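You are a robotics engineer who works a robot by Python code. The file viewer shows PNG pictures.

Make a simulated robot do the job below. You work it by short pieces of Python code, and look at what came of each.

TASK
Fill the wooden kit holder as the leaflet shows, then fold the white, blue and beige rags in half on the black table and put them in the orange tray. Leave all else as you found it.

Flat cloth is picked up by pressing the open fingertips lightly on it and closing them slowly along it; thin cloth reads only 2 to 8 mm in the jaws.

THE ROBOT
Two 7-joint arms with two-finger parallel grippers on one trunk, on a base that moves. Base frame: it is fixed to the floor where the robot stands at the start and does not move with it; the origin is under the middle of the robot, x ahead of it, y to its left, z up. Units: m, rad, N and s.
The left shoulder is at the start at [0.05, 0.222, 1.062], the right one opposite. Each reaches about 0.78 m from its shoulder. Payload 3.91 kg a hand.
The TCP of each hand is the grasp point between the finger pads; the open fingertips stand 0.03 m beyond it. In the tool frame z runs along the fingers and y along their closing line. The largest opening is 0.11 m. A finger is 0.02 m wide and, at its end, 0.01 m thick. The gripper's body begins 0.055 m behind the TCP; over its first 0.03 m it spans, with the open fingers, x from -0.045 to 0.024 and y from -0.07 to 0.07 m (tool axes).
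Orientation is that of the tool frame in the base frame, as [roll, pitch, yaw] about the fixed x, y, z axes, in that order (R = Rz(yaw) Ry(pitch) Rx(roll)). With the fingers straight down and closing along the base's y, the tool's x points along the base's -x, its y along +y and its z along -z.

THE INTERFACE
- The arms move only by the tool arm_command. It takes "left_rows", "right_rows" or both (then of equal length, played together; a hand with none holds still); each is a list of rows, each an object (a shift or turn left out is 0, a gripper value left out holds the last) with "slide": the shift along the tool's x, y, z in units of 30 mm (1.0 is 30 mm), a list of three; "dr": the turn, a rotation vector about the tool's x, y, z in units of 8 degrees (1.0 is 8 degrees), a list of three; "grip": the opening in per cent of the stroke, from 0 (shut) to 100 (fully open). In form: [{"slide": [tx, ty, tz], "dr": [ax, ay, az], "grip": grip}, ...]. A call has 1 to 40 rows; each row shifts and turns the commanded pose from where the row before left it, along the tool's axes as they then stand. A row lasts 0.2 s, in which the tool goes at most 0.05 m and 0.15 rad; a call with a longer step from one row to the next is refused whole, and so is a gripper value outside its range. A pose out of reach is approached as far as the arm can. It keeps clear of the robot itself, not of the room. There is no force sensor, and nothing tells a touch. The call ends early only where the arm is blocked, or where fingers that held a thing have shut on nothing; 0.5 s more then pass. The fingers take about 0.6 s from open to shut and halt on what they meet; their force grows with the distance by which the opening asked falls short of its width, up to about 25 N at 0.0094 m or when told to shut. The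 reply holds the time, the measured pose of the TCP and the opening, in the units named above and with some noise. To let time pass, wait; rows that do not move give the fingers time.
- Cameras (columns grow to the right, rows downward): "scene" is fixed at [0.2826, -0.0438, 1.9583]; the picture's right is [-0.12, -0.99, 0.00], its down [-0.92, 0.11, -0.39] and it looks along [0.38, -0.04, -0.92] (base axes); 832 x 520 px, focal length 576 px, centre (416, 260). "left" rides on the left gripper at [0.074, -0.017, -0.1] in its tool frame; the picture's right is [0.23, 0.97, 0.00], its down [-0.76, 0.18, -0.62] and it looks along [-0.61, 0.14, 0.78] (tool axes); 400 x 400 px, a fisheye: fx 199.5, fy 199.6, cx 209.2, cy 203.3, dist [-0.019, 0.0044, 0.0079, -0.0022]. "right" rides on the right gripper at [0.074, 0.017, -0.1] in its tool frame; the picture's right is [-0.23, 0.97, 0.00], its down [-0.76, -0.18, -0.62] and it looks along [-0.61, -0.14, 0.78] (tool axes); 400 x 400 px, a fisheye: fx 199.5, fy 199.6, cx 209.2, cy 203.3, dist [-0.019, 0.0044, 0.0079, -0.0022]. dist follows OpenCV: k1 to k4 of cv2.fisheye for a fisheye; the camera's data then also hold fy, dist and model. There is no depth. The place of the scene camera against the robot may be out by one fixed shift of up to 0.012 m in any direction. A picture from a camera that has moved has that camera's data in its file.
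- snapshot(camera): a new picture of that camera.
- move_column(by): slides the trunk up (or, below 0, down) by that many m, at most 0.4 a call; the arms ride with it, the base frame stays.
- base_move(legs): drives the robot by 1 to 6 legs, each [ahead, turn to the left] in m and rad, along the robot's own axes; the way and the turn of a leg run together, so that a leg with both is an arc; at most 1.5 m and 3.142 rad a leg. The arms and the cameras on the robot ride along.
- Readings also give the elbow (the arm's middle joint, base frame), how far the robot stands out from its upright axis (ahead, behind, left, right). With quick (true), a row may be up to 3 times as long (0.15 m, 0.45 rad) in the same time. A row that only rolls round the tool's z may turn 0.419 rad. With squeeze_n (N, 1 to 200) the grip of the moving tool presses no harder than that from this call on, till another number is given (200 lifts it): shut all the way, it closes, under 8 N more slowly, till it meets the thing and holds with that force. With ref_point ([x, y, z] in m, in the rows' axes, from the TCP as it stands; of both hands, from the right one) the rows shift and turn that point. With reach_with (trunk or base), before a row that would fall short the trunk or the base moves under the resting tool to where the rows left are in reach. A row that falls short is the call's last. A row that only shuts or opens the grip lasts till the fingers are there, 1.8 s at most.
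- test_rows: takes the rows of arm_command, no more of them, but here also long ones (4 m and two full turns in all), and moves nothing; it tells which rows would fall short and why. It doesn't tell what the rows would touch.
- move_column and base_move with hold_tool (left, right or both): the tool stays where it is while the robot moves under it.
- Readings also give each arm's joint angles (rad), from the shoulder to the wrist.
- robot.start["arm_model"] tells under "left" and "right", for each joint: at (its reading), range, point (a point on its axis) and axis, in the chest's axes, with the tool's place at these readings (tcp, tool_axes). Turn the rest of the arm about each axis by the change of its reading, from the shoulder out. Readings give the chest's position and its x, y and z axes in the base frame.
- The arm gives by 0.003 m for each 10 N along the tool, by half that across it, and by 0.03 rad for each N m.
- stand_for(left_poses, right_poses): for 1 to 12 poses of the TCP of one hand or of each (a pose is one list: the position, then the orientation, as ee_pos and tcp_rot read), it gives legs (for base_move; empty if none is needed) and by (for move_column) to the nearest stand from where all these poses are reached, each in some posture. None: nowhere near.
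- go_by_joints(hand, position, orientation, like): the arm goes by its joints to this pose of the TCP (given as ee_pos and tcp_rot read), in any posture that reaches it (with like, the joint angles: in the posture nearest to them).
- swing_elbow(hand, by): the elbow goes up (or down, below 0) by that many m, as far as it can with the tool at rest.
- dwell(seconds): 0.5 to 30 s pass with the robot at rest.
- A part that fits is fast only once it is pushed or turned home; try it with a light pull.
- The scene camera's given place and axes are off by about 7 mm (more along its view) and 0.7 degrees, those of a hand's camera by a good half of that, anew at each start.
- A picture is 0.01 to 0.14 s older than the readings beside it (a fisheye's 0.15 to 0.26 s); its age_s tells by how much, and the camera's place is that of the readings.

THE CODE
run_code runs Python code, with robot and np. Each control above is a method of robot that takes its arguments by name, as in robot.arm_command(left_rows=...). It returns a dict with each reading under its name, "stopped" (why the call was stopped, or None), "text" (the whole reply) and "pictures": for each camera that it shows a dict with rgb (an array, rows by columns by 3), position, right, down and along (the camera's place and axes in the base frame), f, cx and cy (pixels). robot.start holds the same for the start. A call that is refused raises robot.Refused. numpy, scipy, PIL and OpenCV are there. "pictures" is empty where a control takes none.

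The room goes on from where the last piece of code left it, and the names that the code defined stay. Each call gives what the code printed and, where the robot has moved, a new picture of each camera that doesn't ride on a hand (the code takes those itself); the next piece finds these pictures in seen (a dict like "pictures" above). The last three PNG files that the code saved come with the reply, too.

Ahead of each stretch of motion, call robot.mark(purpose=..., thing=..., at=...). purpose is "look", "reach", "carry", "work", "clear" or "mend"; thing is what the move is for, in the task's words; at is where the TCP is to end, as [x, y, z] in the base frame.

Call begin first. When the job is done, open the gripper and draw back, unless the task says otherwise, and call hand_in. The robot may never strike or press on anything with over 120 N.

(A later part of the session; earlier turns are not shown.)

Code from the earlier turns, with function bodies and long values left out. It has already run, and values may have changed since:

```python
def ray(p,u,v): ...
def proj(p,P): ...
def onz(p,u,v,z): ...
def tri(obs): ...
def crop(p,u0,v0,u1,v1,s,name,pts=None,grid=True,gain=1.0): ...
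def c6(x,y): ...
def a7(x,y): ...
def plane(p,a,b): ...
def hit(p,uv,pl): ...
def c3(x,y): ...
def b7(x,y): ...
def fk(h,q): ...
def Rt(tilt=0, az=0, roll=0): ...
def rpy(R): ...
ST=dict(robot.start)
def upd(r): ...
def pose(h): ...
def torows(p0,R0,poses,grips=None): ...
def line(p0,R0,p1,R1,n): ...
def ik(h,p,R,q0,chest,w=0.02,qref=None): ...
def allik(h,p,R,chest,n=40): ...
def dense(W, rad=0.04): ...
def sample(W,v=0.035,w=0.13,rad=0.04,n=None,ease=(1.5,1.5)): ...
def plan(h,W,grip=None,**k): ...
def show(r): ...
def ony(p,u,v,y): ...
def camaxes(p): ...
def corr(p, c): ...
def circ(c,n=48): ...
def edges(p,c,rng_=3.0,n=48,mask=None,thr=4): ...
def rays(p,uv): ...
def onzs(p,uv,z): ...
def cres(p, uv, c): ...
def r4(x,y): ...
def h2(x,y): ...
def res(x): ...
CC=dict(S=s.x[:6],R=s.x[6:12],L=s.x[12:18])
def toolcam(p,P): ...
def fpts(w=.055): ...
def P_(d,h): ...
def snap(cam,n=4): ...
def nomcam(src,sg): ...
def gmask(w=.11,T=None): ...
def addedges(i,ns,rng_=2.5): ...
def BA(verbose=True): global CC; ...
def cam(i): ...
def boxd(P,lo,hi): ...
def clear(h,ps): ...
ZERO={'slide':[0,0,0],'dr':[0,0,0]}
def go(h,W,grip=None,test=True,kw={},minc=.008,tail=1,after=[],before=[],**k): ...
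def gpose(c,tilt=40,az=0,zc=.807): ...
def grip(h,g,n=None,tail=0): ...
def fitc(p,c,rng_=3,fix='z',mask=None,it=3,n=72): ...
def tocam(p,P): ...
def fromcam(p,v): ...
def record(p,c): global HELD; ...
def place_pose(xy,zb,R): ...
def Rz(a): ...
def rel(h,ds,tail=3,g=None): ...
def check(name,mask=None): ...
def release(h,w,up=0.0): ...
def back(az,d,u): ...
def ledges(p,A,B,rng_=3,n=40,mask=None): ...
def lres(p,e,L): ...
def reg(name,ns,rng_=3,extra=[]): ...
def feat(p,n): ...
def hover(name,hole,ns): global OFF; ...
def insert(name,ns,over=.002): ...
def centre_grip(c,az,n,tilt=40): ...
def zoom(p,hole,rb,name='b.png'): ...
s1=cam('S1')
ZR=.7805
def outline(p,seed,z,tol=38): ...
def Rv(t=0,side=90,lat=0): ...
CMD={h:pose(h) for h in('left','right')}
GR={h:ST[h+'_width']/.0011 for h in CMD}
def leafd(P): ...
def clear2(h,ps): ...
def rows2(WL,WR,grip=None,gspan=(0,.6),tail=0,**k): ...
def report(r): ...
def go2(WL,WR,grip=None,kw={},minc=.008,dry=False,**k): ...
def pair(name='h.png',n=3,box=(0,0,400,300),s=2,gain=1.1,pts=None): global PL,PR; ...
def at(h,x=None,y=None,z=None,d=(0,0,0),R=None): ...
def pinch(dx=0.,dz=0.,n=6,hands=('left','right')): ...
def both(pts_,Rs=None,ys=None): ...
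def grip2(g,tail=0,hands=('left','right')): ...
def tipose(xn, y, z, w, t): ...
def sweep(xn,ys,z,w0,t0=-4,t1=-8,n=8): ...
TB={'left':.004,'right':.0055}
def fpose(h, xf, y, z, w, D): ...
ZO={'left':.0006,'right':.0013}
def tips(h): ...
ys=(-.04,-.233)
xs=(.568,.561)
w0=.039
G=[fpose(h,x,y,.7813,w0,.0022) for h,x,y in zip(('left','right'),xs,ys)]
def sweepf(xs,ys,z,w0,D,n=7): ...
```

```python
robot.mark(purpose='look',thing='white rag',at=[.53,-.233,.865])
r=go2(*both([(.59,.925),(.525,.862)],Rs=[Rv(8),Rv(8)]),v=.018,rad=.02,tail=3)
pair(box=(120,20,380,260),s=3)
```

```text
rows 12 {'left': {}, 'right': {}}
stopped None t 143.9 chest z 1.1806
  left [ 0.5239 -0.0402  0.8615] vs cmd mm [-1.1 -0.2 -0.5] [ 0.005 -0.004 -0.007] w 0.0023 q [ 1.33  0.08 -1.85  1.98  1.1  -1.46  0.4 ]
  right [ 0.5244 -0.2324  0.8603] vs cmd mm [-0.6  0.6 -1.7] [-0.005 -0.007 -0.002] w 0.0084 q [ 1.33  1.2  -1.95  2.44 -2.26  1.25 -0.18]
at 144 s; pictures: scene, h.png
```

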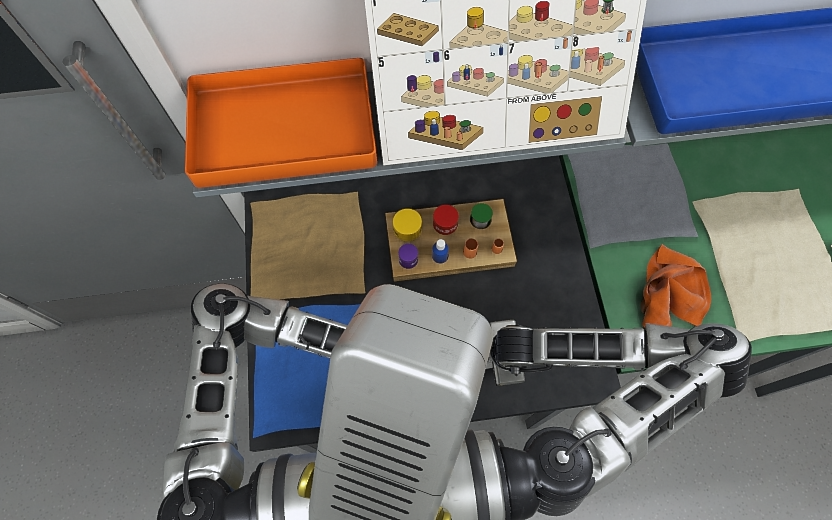

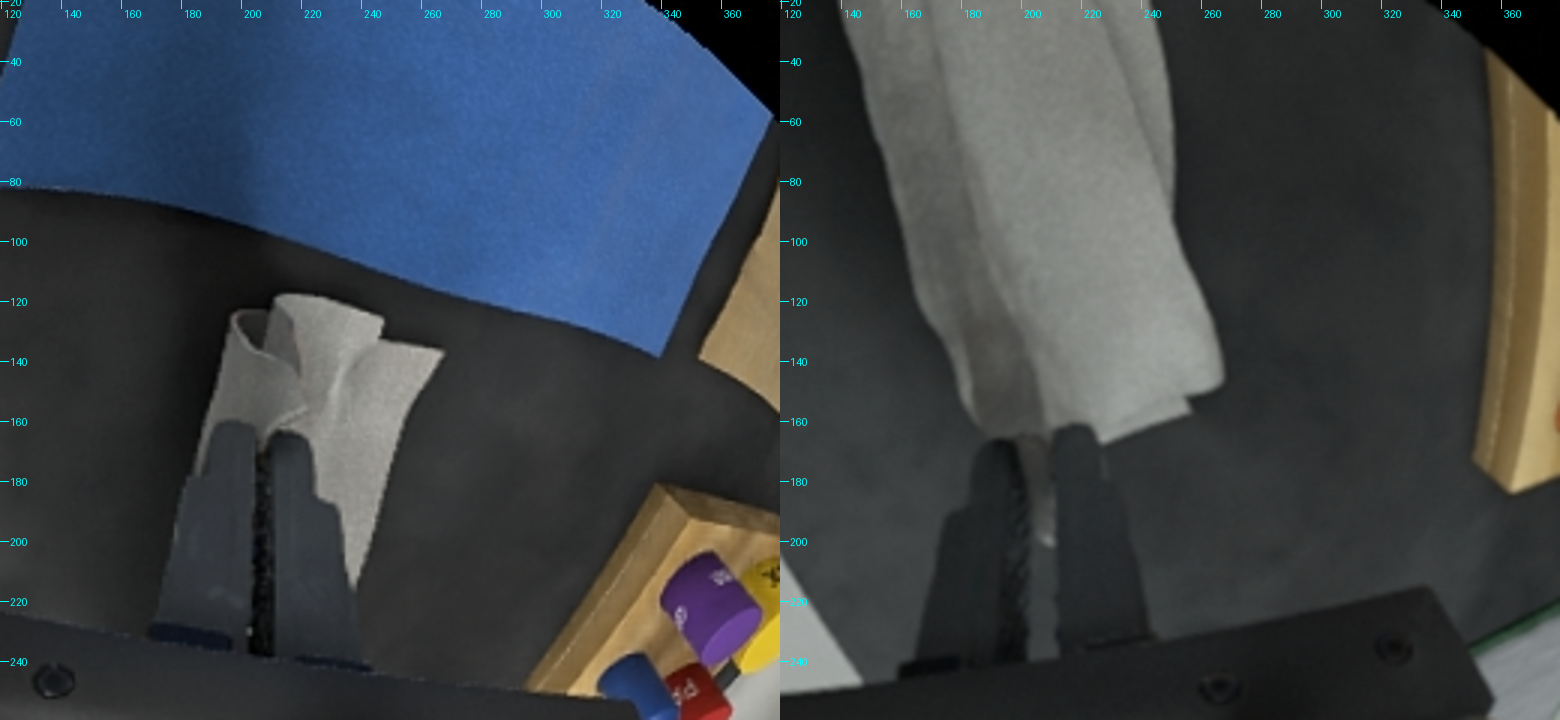

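```python
for n,q,uv,z in(('L bot corner',PL,(267.5,137),ZR),('L top corner',PL,(247,125),ZR+.002),('L belly',PL,(196,125),ZR+.008),('L top touch',PL,(211,119),ZR+.01),('R top corner',PR,(267,147),ZR+.002),('R bot corner',PR,(256,157),ZR),('R belly',PR,(179,148),ZR+.01),('M bot',PR,(249,50),ZR),('M top',PR,(240,50),ZR+.002),('M belly',PR,(148,50),ZR+.01)): print(n,onz(q,*uv,z))
print(tips('left'),tips('right'))
crop(PL,170,100,280,210,11,'a.png')
```

```text
L bot corner [ 0.5937 -0.017   0.7805]
L top corner [ 0.5674 -0.0095  0.7825]
L belly [ 0.5194 -0.0172  0.7885]
L top touch [ 0.5307 -0.0089  0.7905]
R top corner [ 0.5969 -0.2466  0.7825]
R bot corner [ 0.5842 -0.2561  0.7805]
R belly [ 0.5118 -0.2211  0.7905]
M bot [ 0.595  -0.1474  0.7805]
M top [ 0.5861 -0.1465  0.7825]
M belly [ 0.512  -0.1289  0.7905]
[[0.5271, -0.0401, 0.8316], [0.5293, -0.0401, 0.832]] [[0.5246, -0.2326, 0.83], [0.5329, -0.2326, 0.8312]]
at 144 s; pictures: a.png
```

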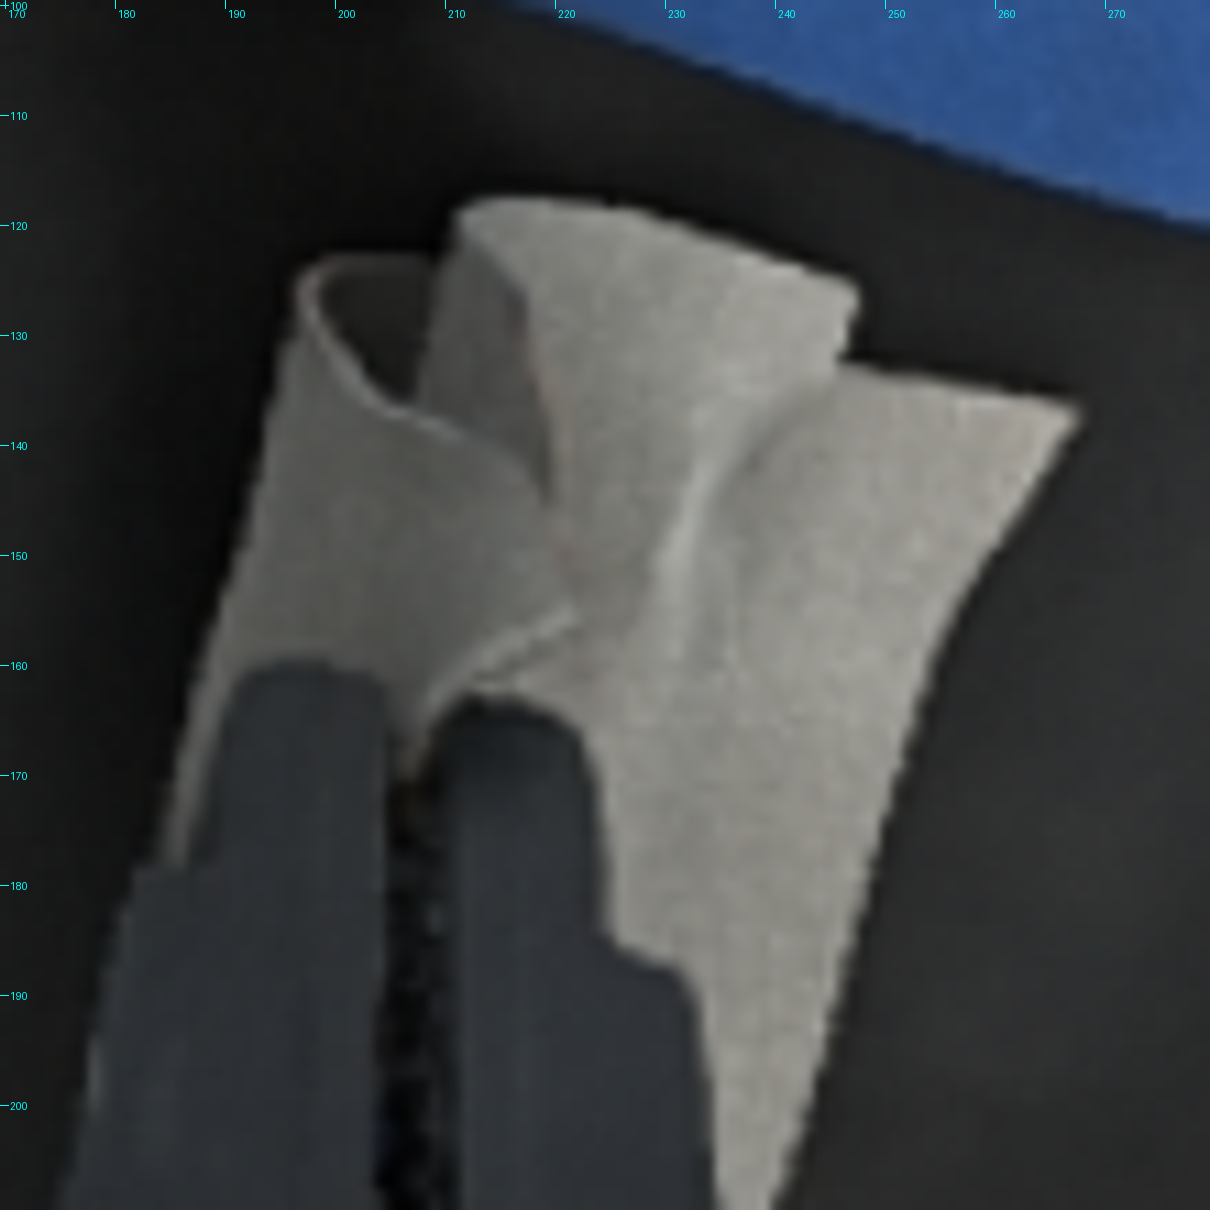

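```python
def tp(x,y,z,t): R=Rv(t);return np.array([x,y,z])-R[:,2]*.03,R
def way(L,dy=0,y0=None):
    # L: (tip x, lateral shift, tip z, tilt)
    return [[tp(x,(CMD[h][0][1] if y0 is None else y0[j])+s,z,t) for x,s,z,t in L] for j,h in enumerate(('left','right'))]
Y0=(-.04,-.233);SH=.2505
robot.mark(purpose='carry',thing='white rag',at=[.85,.018,1.165])
L=[(.575,0,.94,8),(.66,.17,1.14,25),(.75,SH,1.315,45),(.86,SH,1.315,54),(.945,SH,1.265,58)]
r=go2(*way(L,y0=Y0),v=.036,rad=[.05,.1,.05,.04],ease=(2,3),tail=4)
if r:
    pair(box=(0,0,400,300),s=2);S3=corr(snap('scene',3),CC['S']);crop(S3,160,0,440,240,5,'a.png')
```

```text
rows 29 {'left': {}, 'right': {}}
stopped None t 149.8 chest z 1.1808
  left [0.9193 0.2077 1.2817] vs cmd mm [-0.3 -2.8  0.8] [ 0.005 -0.002 -0.005] w 0.0023 q [ 1.85  0.56 -1.33  1.23  1.03 -1.21 -0.89]
  right [0.9175 0.0179 1.2806] vs cmd mm [-2.1  0.4 -0.3] [-0.005 -0.001 -0.004] w 0.0026 q [ 2.   -0.05 -1.6   0.81 -2.03  1.19 -0.61]
at 151 s; pictures: scene, h.png, a.png
```

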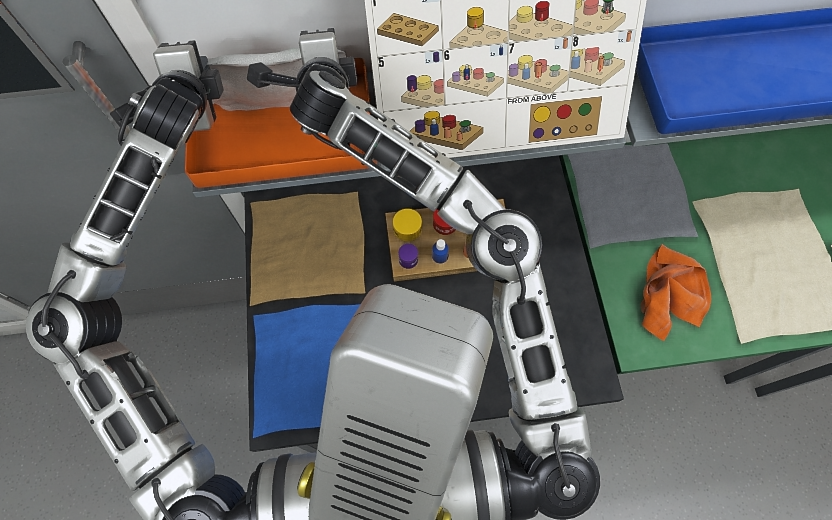

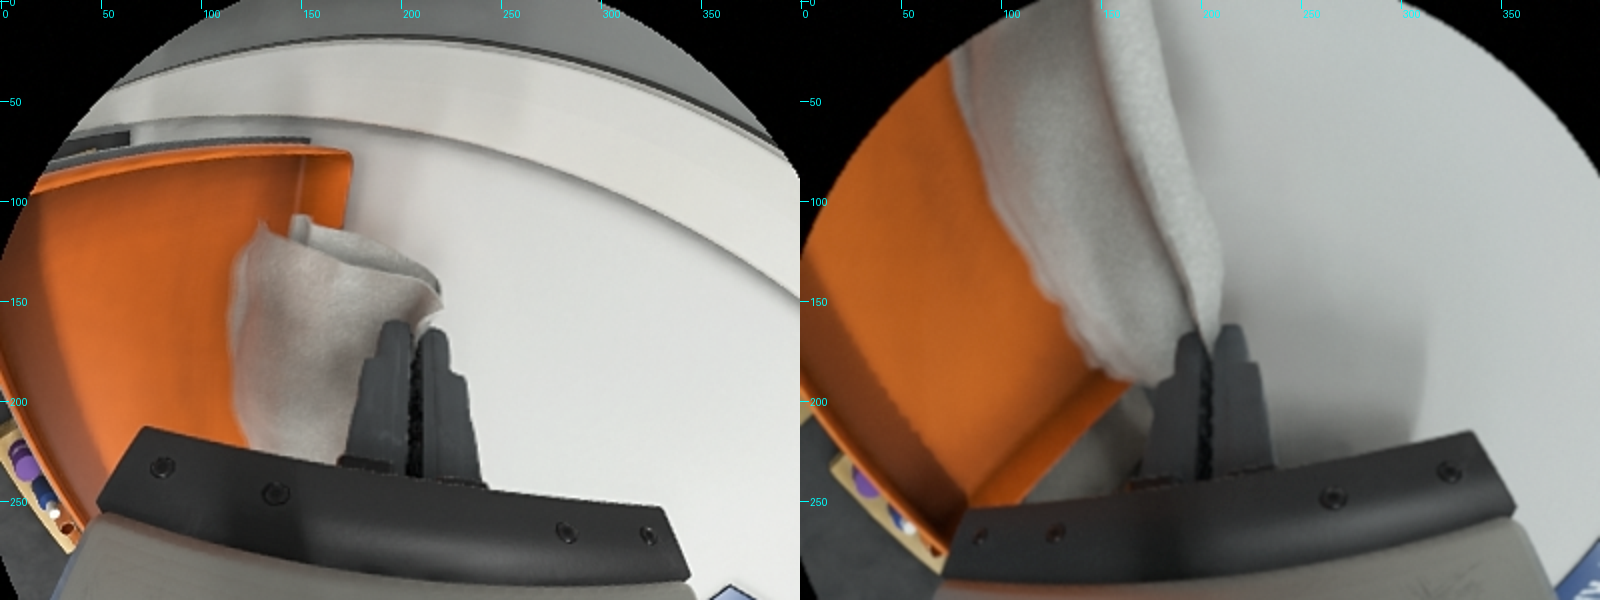

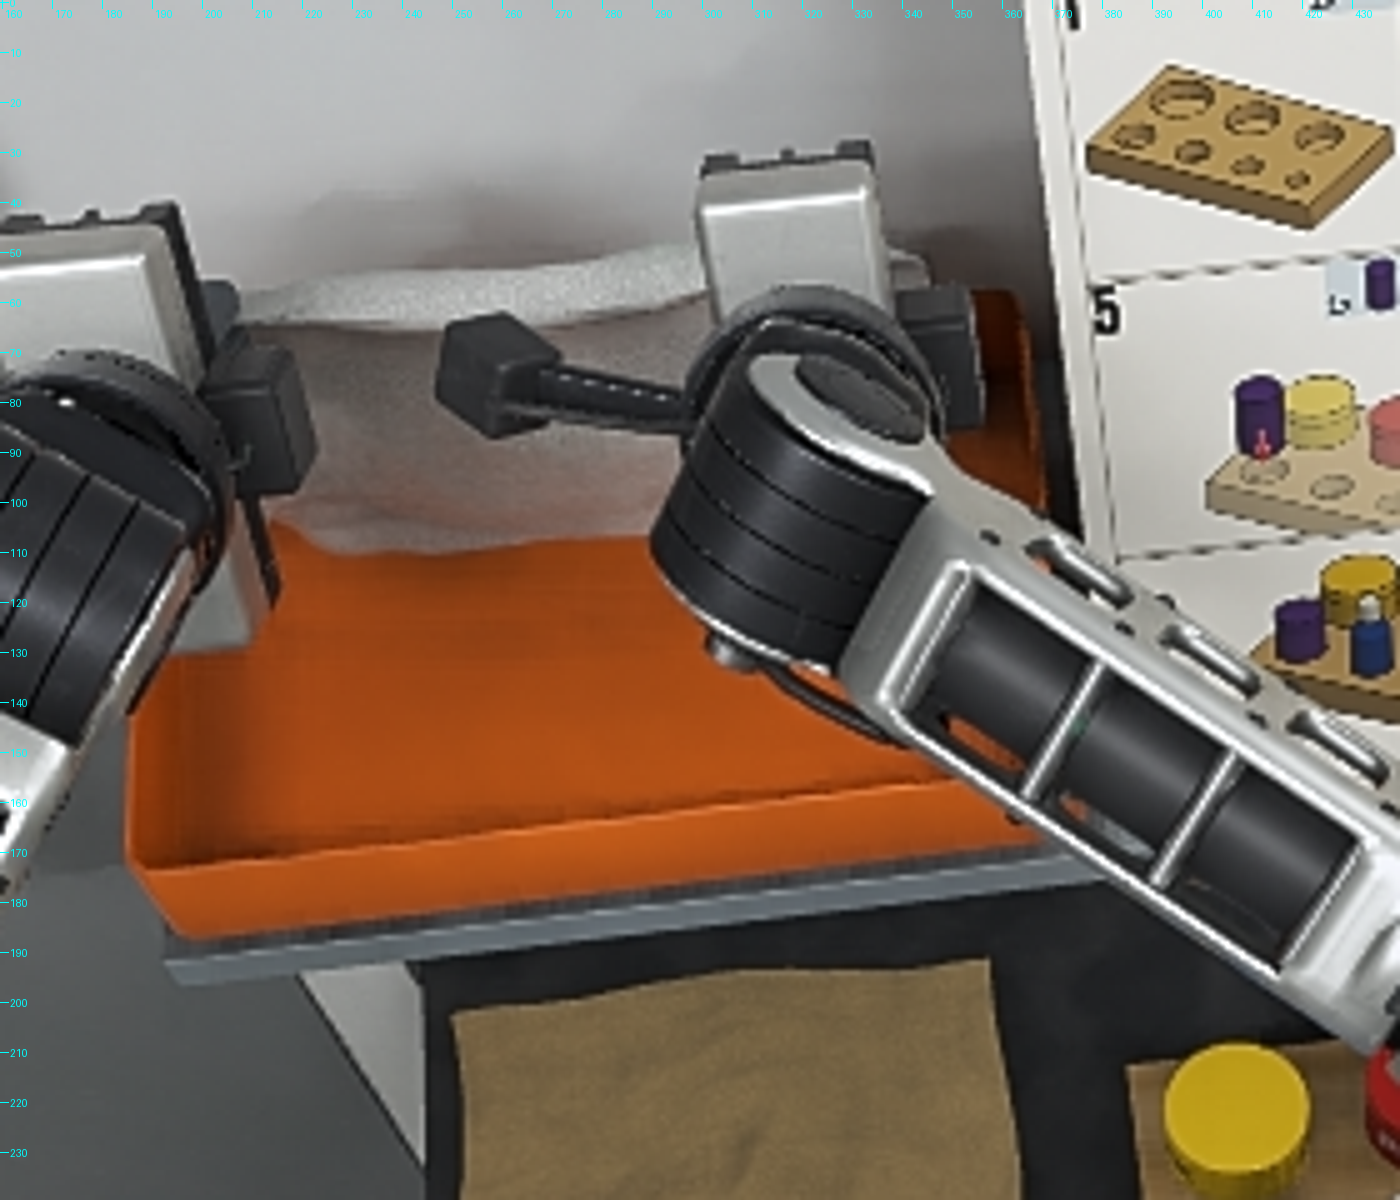

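```python
print('floor FL',tri([(s1,*c3(82,277)),(PL,150,77)]),'rim FL',tri([(s1,*c3(57,229)),(PL,173,75)]))
print('near rim',hit(PL,(20,225),plane(s1,c3(47,520),c3(617,458))),hit(PR,(40,215),plane(s1,c3(47,520),c3(617,458))))
e=plane(S3,(230,110),(285,106.5))
for q,uv in((PL,(114.5,160)),(PL,(116,200)),(PR,(76,35)),(PR,(84,65))): print('edge',hit(q,uv,e))
for uv in((130,109),(146,106),(153,107)): print(uv,ony(PL,*uv,.235))
crop(PL,100,60,240,240,8,'a.png',gain=1.2);crop(PR,50,0,230,220,6,'b.png',gain=1.2)
```

```text
floor FL (array([0.9989, 0.2615, 1.1345]), [0.0012, 0.0012]) rim FL (array([1.0129, 0.2673, 1.1594]), [0.0004, 0.0004])
near rim [0.8183 0.1563 1.1554] [0.8356 0.0297 1.1299]
edge [0.9884 0.1283 1.0823]
edge [0.9997 0.0286 1.0622]
edge [0.9612 0.1922 1.1203]
edge [0.9599 0.1496 1.1195]
(130, 109) [0.944  0.235  1.1741]
(146, 106) [0.9656 0.235  1.1724]
(153, 107) [0.969  0.235  1.1793]
at 151 s; pictures: a.png, b.png
```

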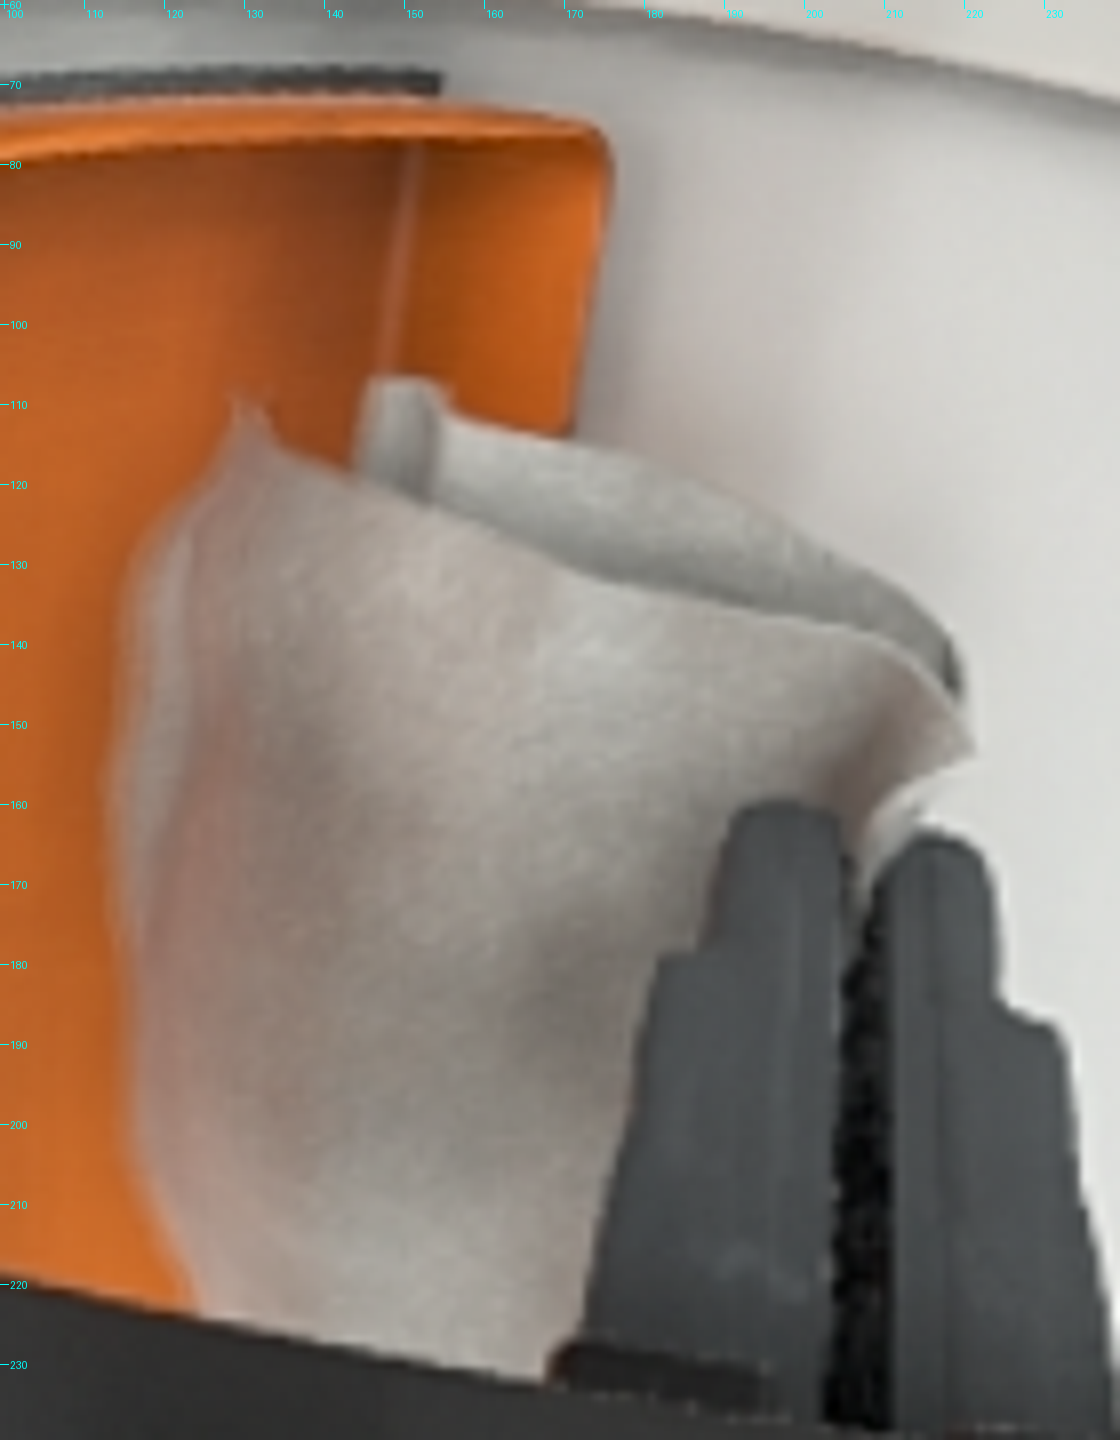

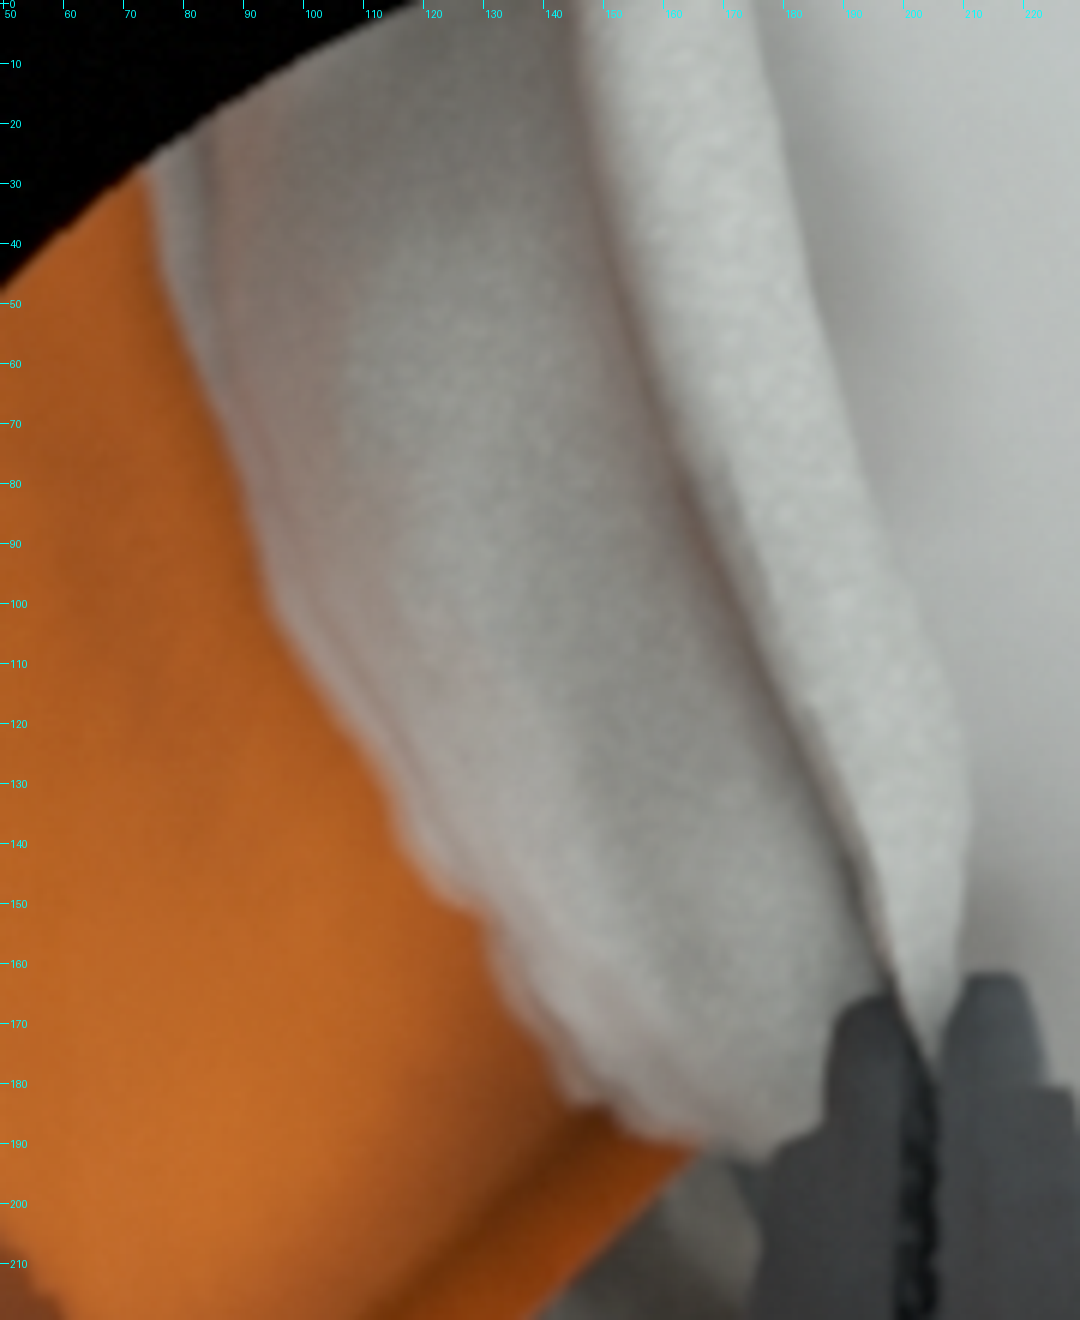

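```python
pair(box=(0,0,400,300),s=2,n=2);S3=corr(snap('scene',2),CC['S']);crop(S3,160,0,440,200,5,'a.png')
fp=plane(s1,c3(82,277),c3(580,223));print([hit(PL,uv,fp) for uv in((150.7,80),(148.5,100))])
print(hit(PL,(173.5,90),plane(s1,c3(57,226),c3(583,173))))
crop(PL,100,60,240,240,7,'b.png',gain=1.2)
```

```text
[array([0.9249, 0.2679, 1.218 ]), array([0.9195, 0.2548, 1.2244])]
[0.9985 0.2517 1.1771]
at 151 s; pictures: h.png, a.png, b.png
```

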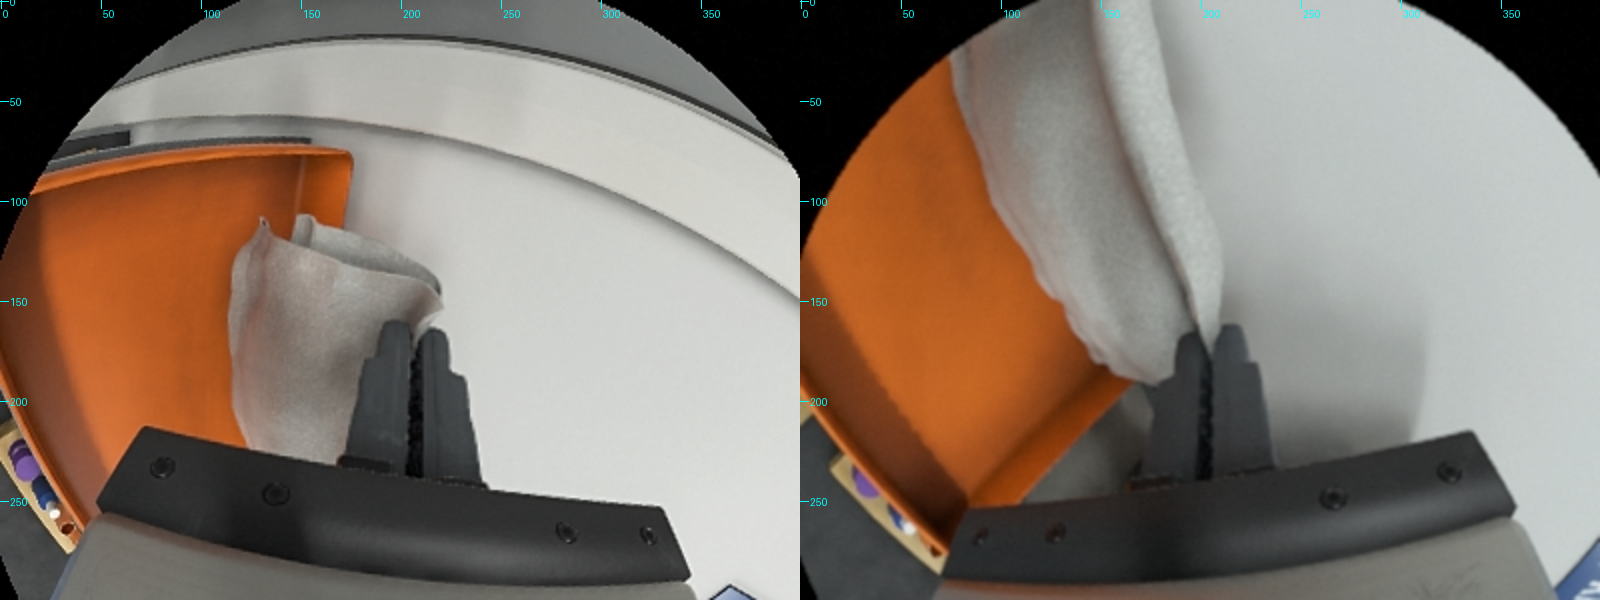

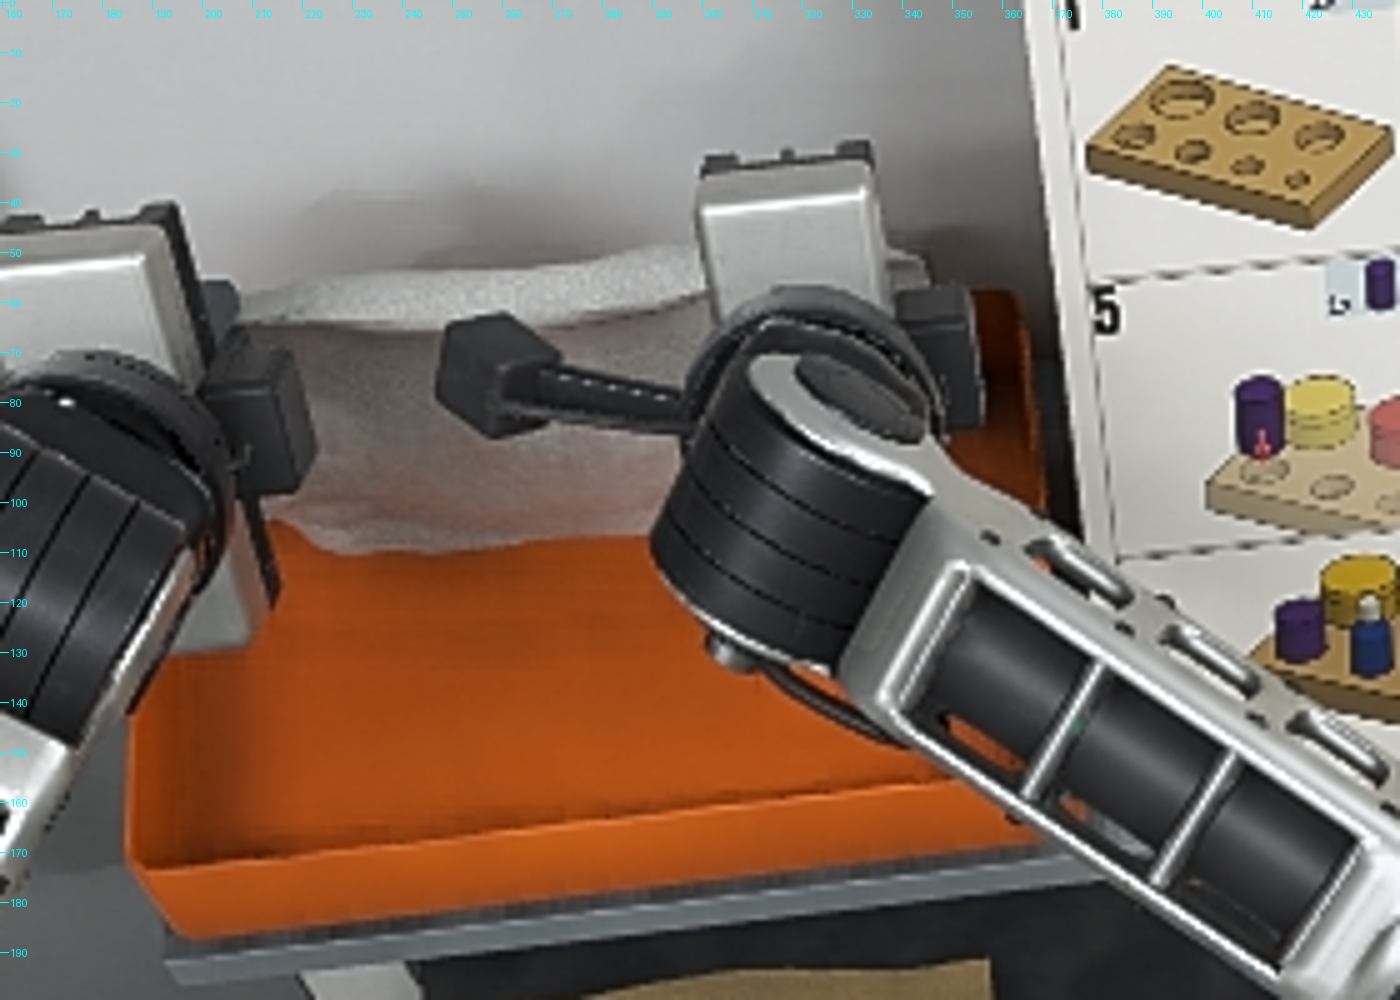

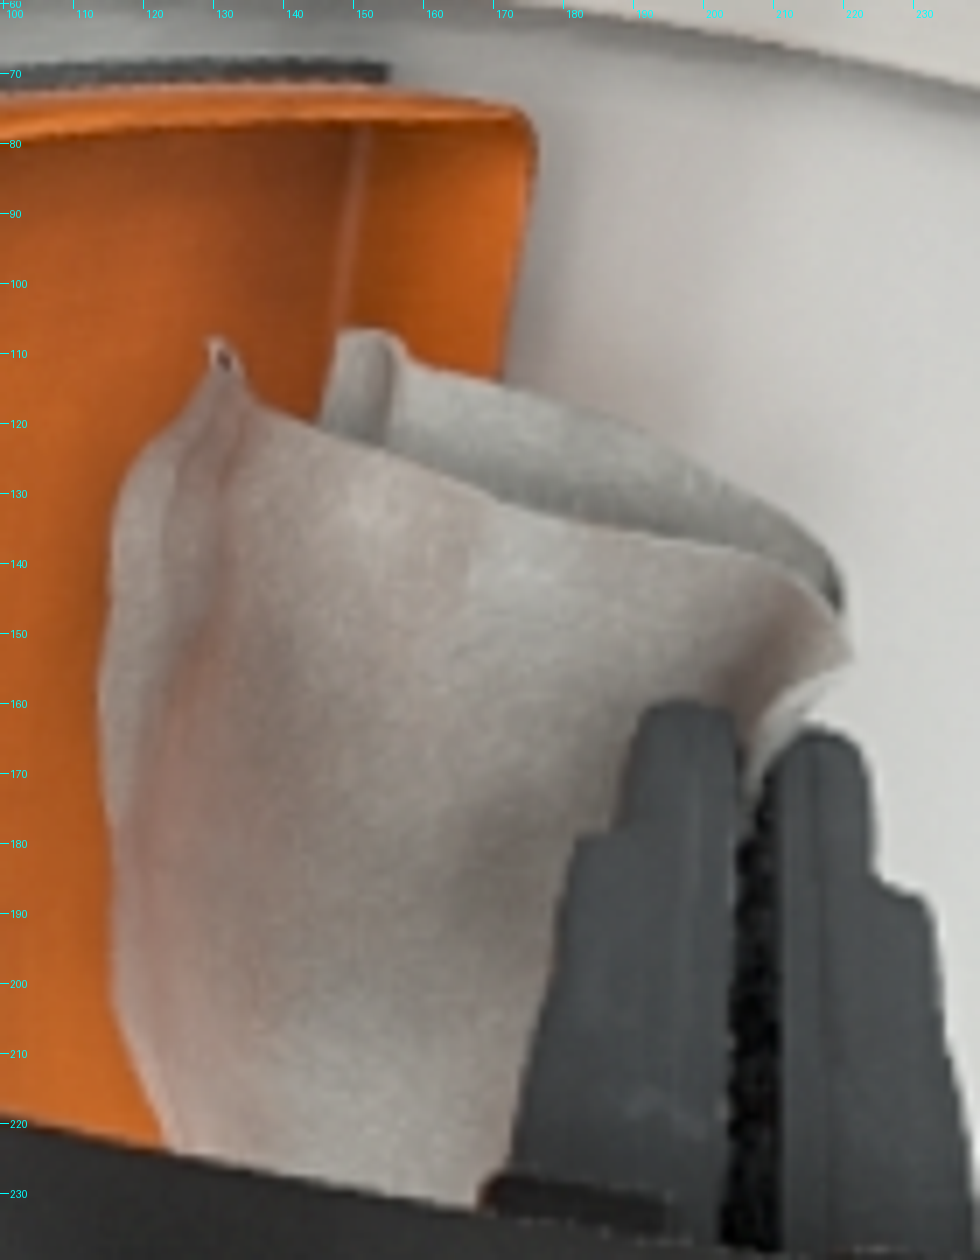

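```python
L=[(.957,SH,1.256,60),(.947,SH,1.226,56),(.930,SH,1.198,50),(.872,SH,1.140,30)]
WL,WR=way(L,y0=Y0);WR[-1]=tp(.868,Y0[1]+SH,1.140,30)
r=go2(WL,WR,v=.012,w=.06,rad=.012,ease=(1.5,2),tail=3)
if r:
    pair(box=(0,0,400,300),s=2,n=2);S3=corr(snap('scene',2),CC['S']);crop(S3,160,40,440,200,5,'a.png')
```

```text
rows 17 {'left': {'body-tray': 0.03, 'fing-shelf': 0.011, 'fing-tray': 0.023}, 'right': {'body-leaf': 0.024, 'body-tray': 0.031, 'fing-shelf': 0.011, 'fing-tray': 0.02}}
stopped None t 154.9 chest z 1.1816
  left [0.8572 0.2082 1.1662] vs cmd mm [ 0.2 -2.3  0.2] [ 0.003 -0.005 -0.004] w 0.0023 q [ 1.75  0.61 -1.35  1.33  1.29 -1.52 -0.88]
  right [0.8521 0.0176 1.1653] vs cmd mm [-0.9  0.1 -0.7] [-0.002 -0.005  0.   ] w 0.0026 q [ 1.87  0.02 -1.55  0.97 -1.77  1.46 -0.6 ]
at 155 s; pictures: scene, h.png, a.png
```

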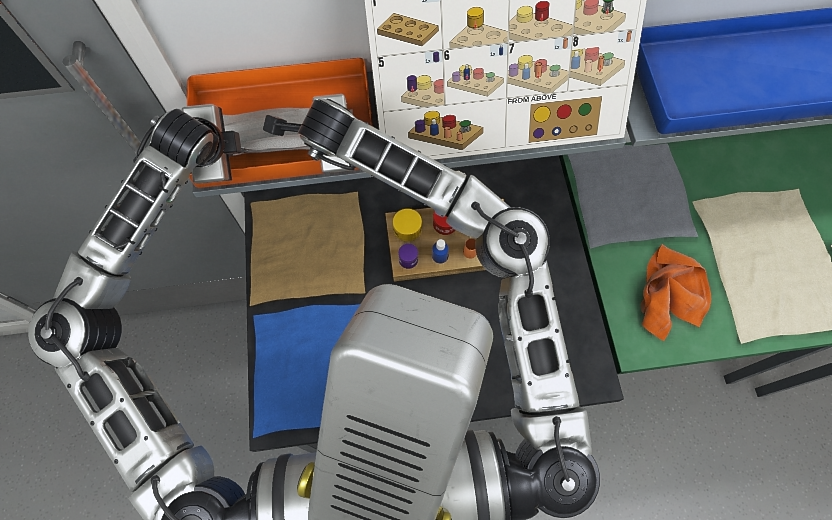

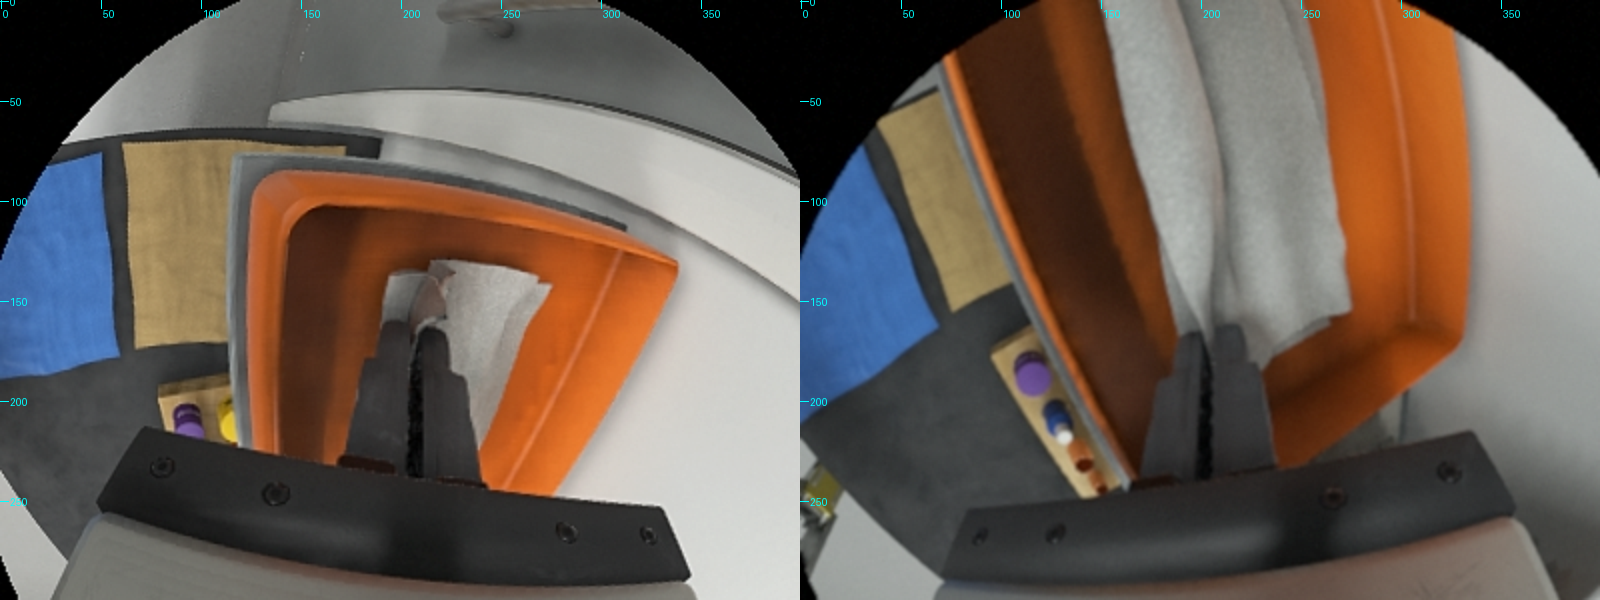

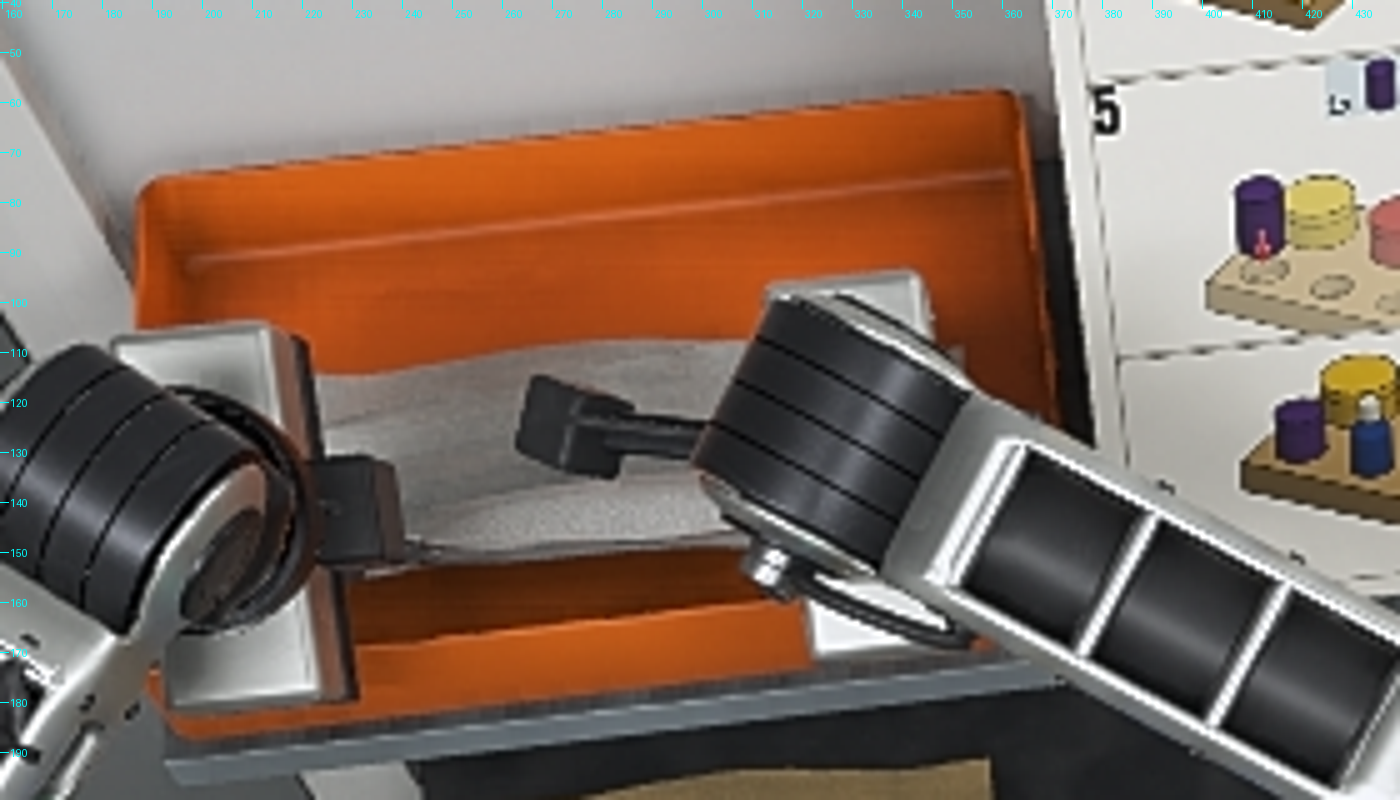

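```python
ZF=1.116
for n,q,uv,z in(('L bot corner',PL,(275,141),ZF),('L top corner',PL,(268,137),ZF+.002),('L belly',PL,(193,138),ZF+.006),('L top touch',PL,(214,131),ZF+.006),('R top corner',PR,(275,155),ZF+.002),('R bot corner',PR,(265,161),ZF),('R belly',PR,(181,140),ZF+.006),('M far',PR,(260,40),ZF),('M belly',PR,(160,50),ZF+.01),('near rim',PL,(143,160),1.16),('near rim',PR,(125,170),1.16)): print(n,onz(q,*uv,z))
print(tips('left'),tips('right'))
crop(PL,170,110,290,220,10,'a.png',gain=1.3)
```

```text
L bot corner [0.9686 0.2273 1.116 ]
L top corner [0.9523 0.2319 1.118 ]
L belly [0.8655 0.2292 1.122 ]
L top touch [0.8827 0.2354 1.122 ]
R top corner [ 0.9617 -0.0111  1.118 ]
R bot corner [ 0.9475 -0.0136  1.116 ]
R belly [0.8623 0.0443 1.122 ]
M far [0.9654 0.1133 1.116 ]
M belly [0.8654 0.1137 1.126 ]
near rim [0.818  0.2342 1.16  ]
near rim [0.816  0.0551 1.16  ]
[[0.8713, 0.2082, 1.1397], [0.8733, 0.2082, 1.1409]] [[0.8661, 0.0175, 1.1387], [0.8684, 0.0176, 1.1401]]
at 155 s; pictures: a.png
```

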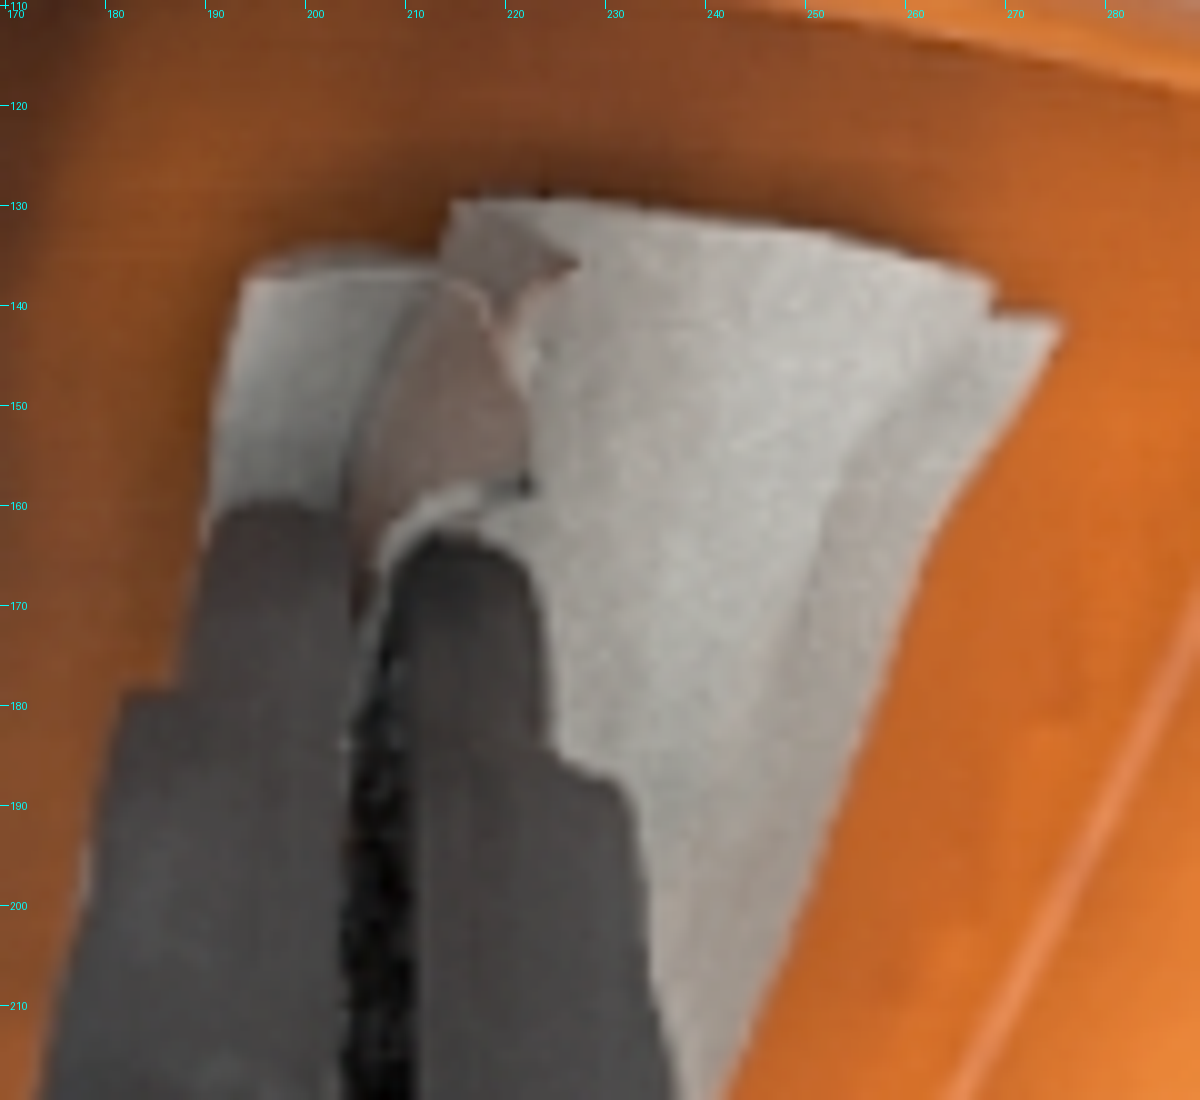

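```python
robot.mark(purpose='carry',thing='white rag',at=[.838,.018,1.17])
r=go2([tp(.851,Y0[0]+SH,1.141,20)],[tp(.848,Y0[1]+SH,1.141,20)],v=.01,w=.06,minc=.004)
def open_near(w=.024):
    rows={}
    for h in CMD:
        p,R=CMD[h];c=R[:,1]*np.sign(R[0,1]);q=p+c*(w-.003)/2
        rows[h+'_rows']=torows(p,R,[(q,R)],[w/.0011])+[dict(ZERO)]*2;CMD[h]=(q,R);GR[h]=w/.0011
    report(upd(robot.arm_command(**rows)))
if r:
    robot.mark(purpose='clear',thing='white rag',at=[.80,.018,1.26])
    open_near(.02)
    r=go2(*way([(.858,SH,1.19,24),(.83,SH,1.225,30)],y0=Y0),v=.02,rad=.02,tail=3,minc=.004)
    pair(box=(100,20,380,260),s=3,n=2)
```

```text
rows 5 {'left': {'body-tray': 0.036, 'fing-shelf': 0.011, 'fing-tray': 0.012}, 'right': {'body-tray': 0.038, 'body-leaf': 0.024, 'fing-shelf': 0.011, 'fing-tray': 0.009}}
stopped None t 156.4 chest z 1.1804
  left [0.8406 0.2083 1.1697] vs cmd mm [-0.1 -2.2  0.5] [ 0.005 -0.002 -0.006] w 0.0023 q [ 1.8   0.55 -1.38  1.21  1.43 -1.66 -0.94]
  right [0.8366 0.0181 1.1683] vs cmd mm [-1.1  0.6 -0.9] [ 0.    -0.008  0.   ] w 0.0026 q [ 1.88 -0.05 -1.5   0.81 -1.66  1.59 -0.71]
stopped None t 157.1 chest z 1.1804
  left [0.8485 0.2078 1.1722] vs cmd mm [-0.2 -2.7  0.1] [ 0.005 -0.002 -0.006] w 0.0203 q [ 1.8   0.52 -1.38  1.15  1.42 -1.66 -0.97]
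  right [0.8444 0.018  1.1716] vs cmd mm [-1.3  0.5 -0.5] [ 0.    -0.008  0.002] w 0.0197 q [ 1.88 -0.08 -1.5   0.73 -1.65  1.59 -0.76]
rows 9 {'left': {'fing-shelf': 0.022, 'fing-tray': 0.022}, 'right': {'body-leaf': 0.024, 'fing-shelf': 0.022, 'fing-tray': 0.02}}
stopped None t 159.1 chest z 1.1804
  left [0.8149 0.2078 1.2515] vs cmd mm [-0.1 -2.7  0.5] [ 0.002  0.002 -0.004] w 0.0203 q [ 1.92  0.61 -1.3   1.35  1.39 -1.7  -0.87]
  right [0.8132 0.0177 1.25  ] vs cmd mm [-1.8  0.2 -1. ] [-0.002 -0.007  0.   ] w 0.0197 q [ 2.03  0.02 -1.48  0.98 -1.68  1.61 -0.61]
at 159 s; pictures: scene, h.png
```

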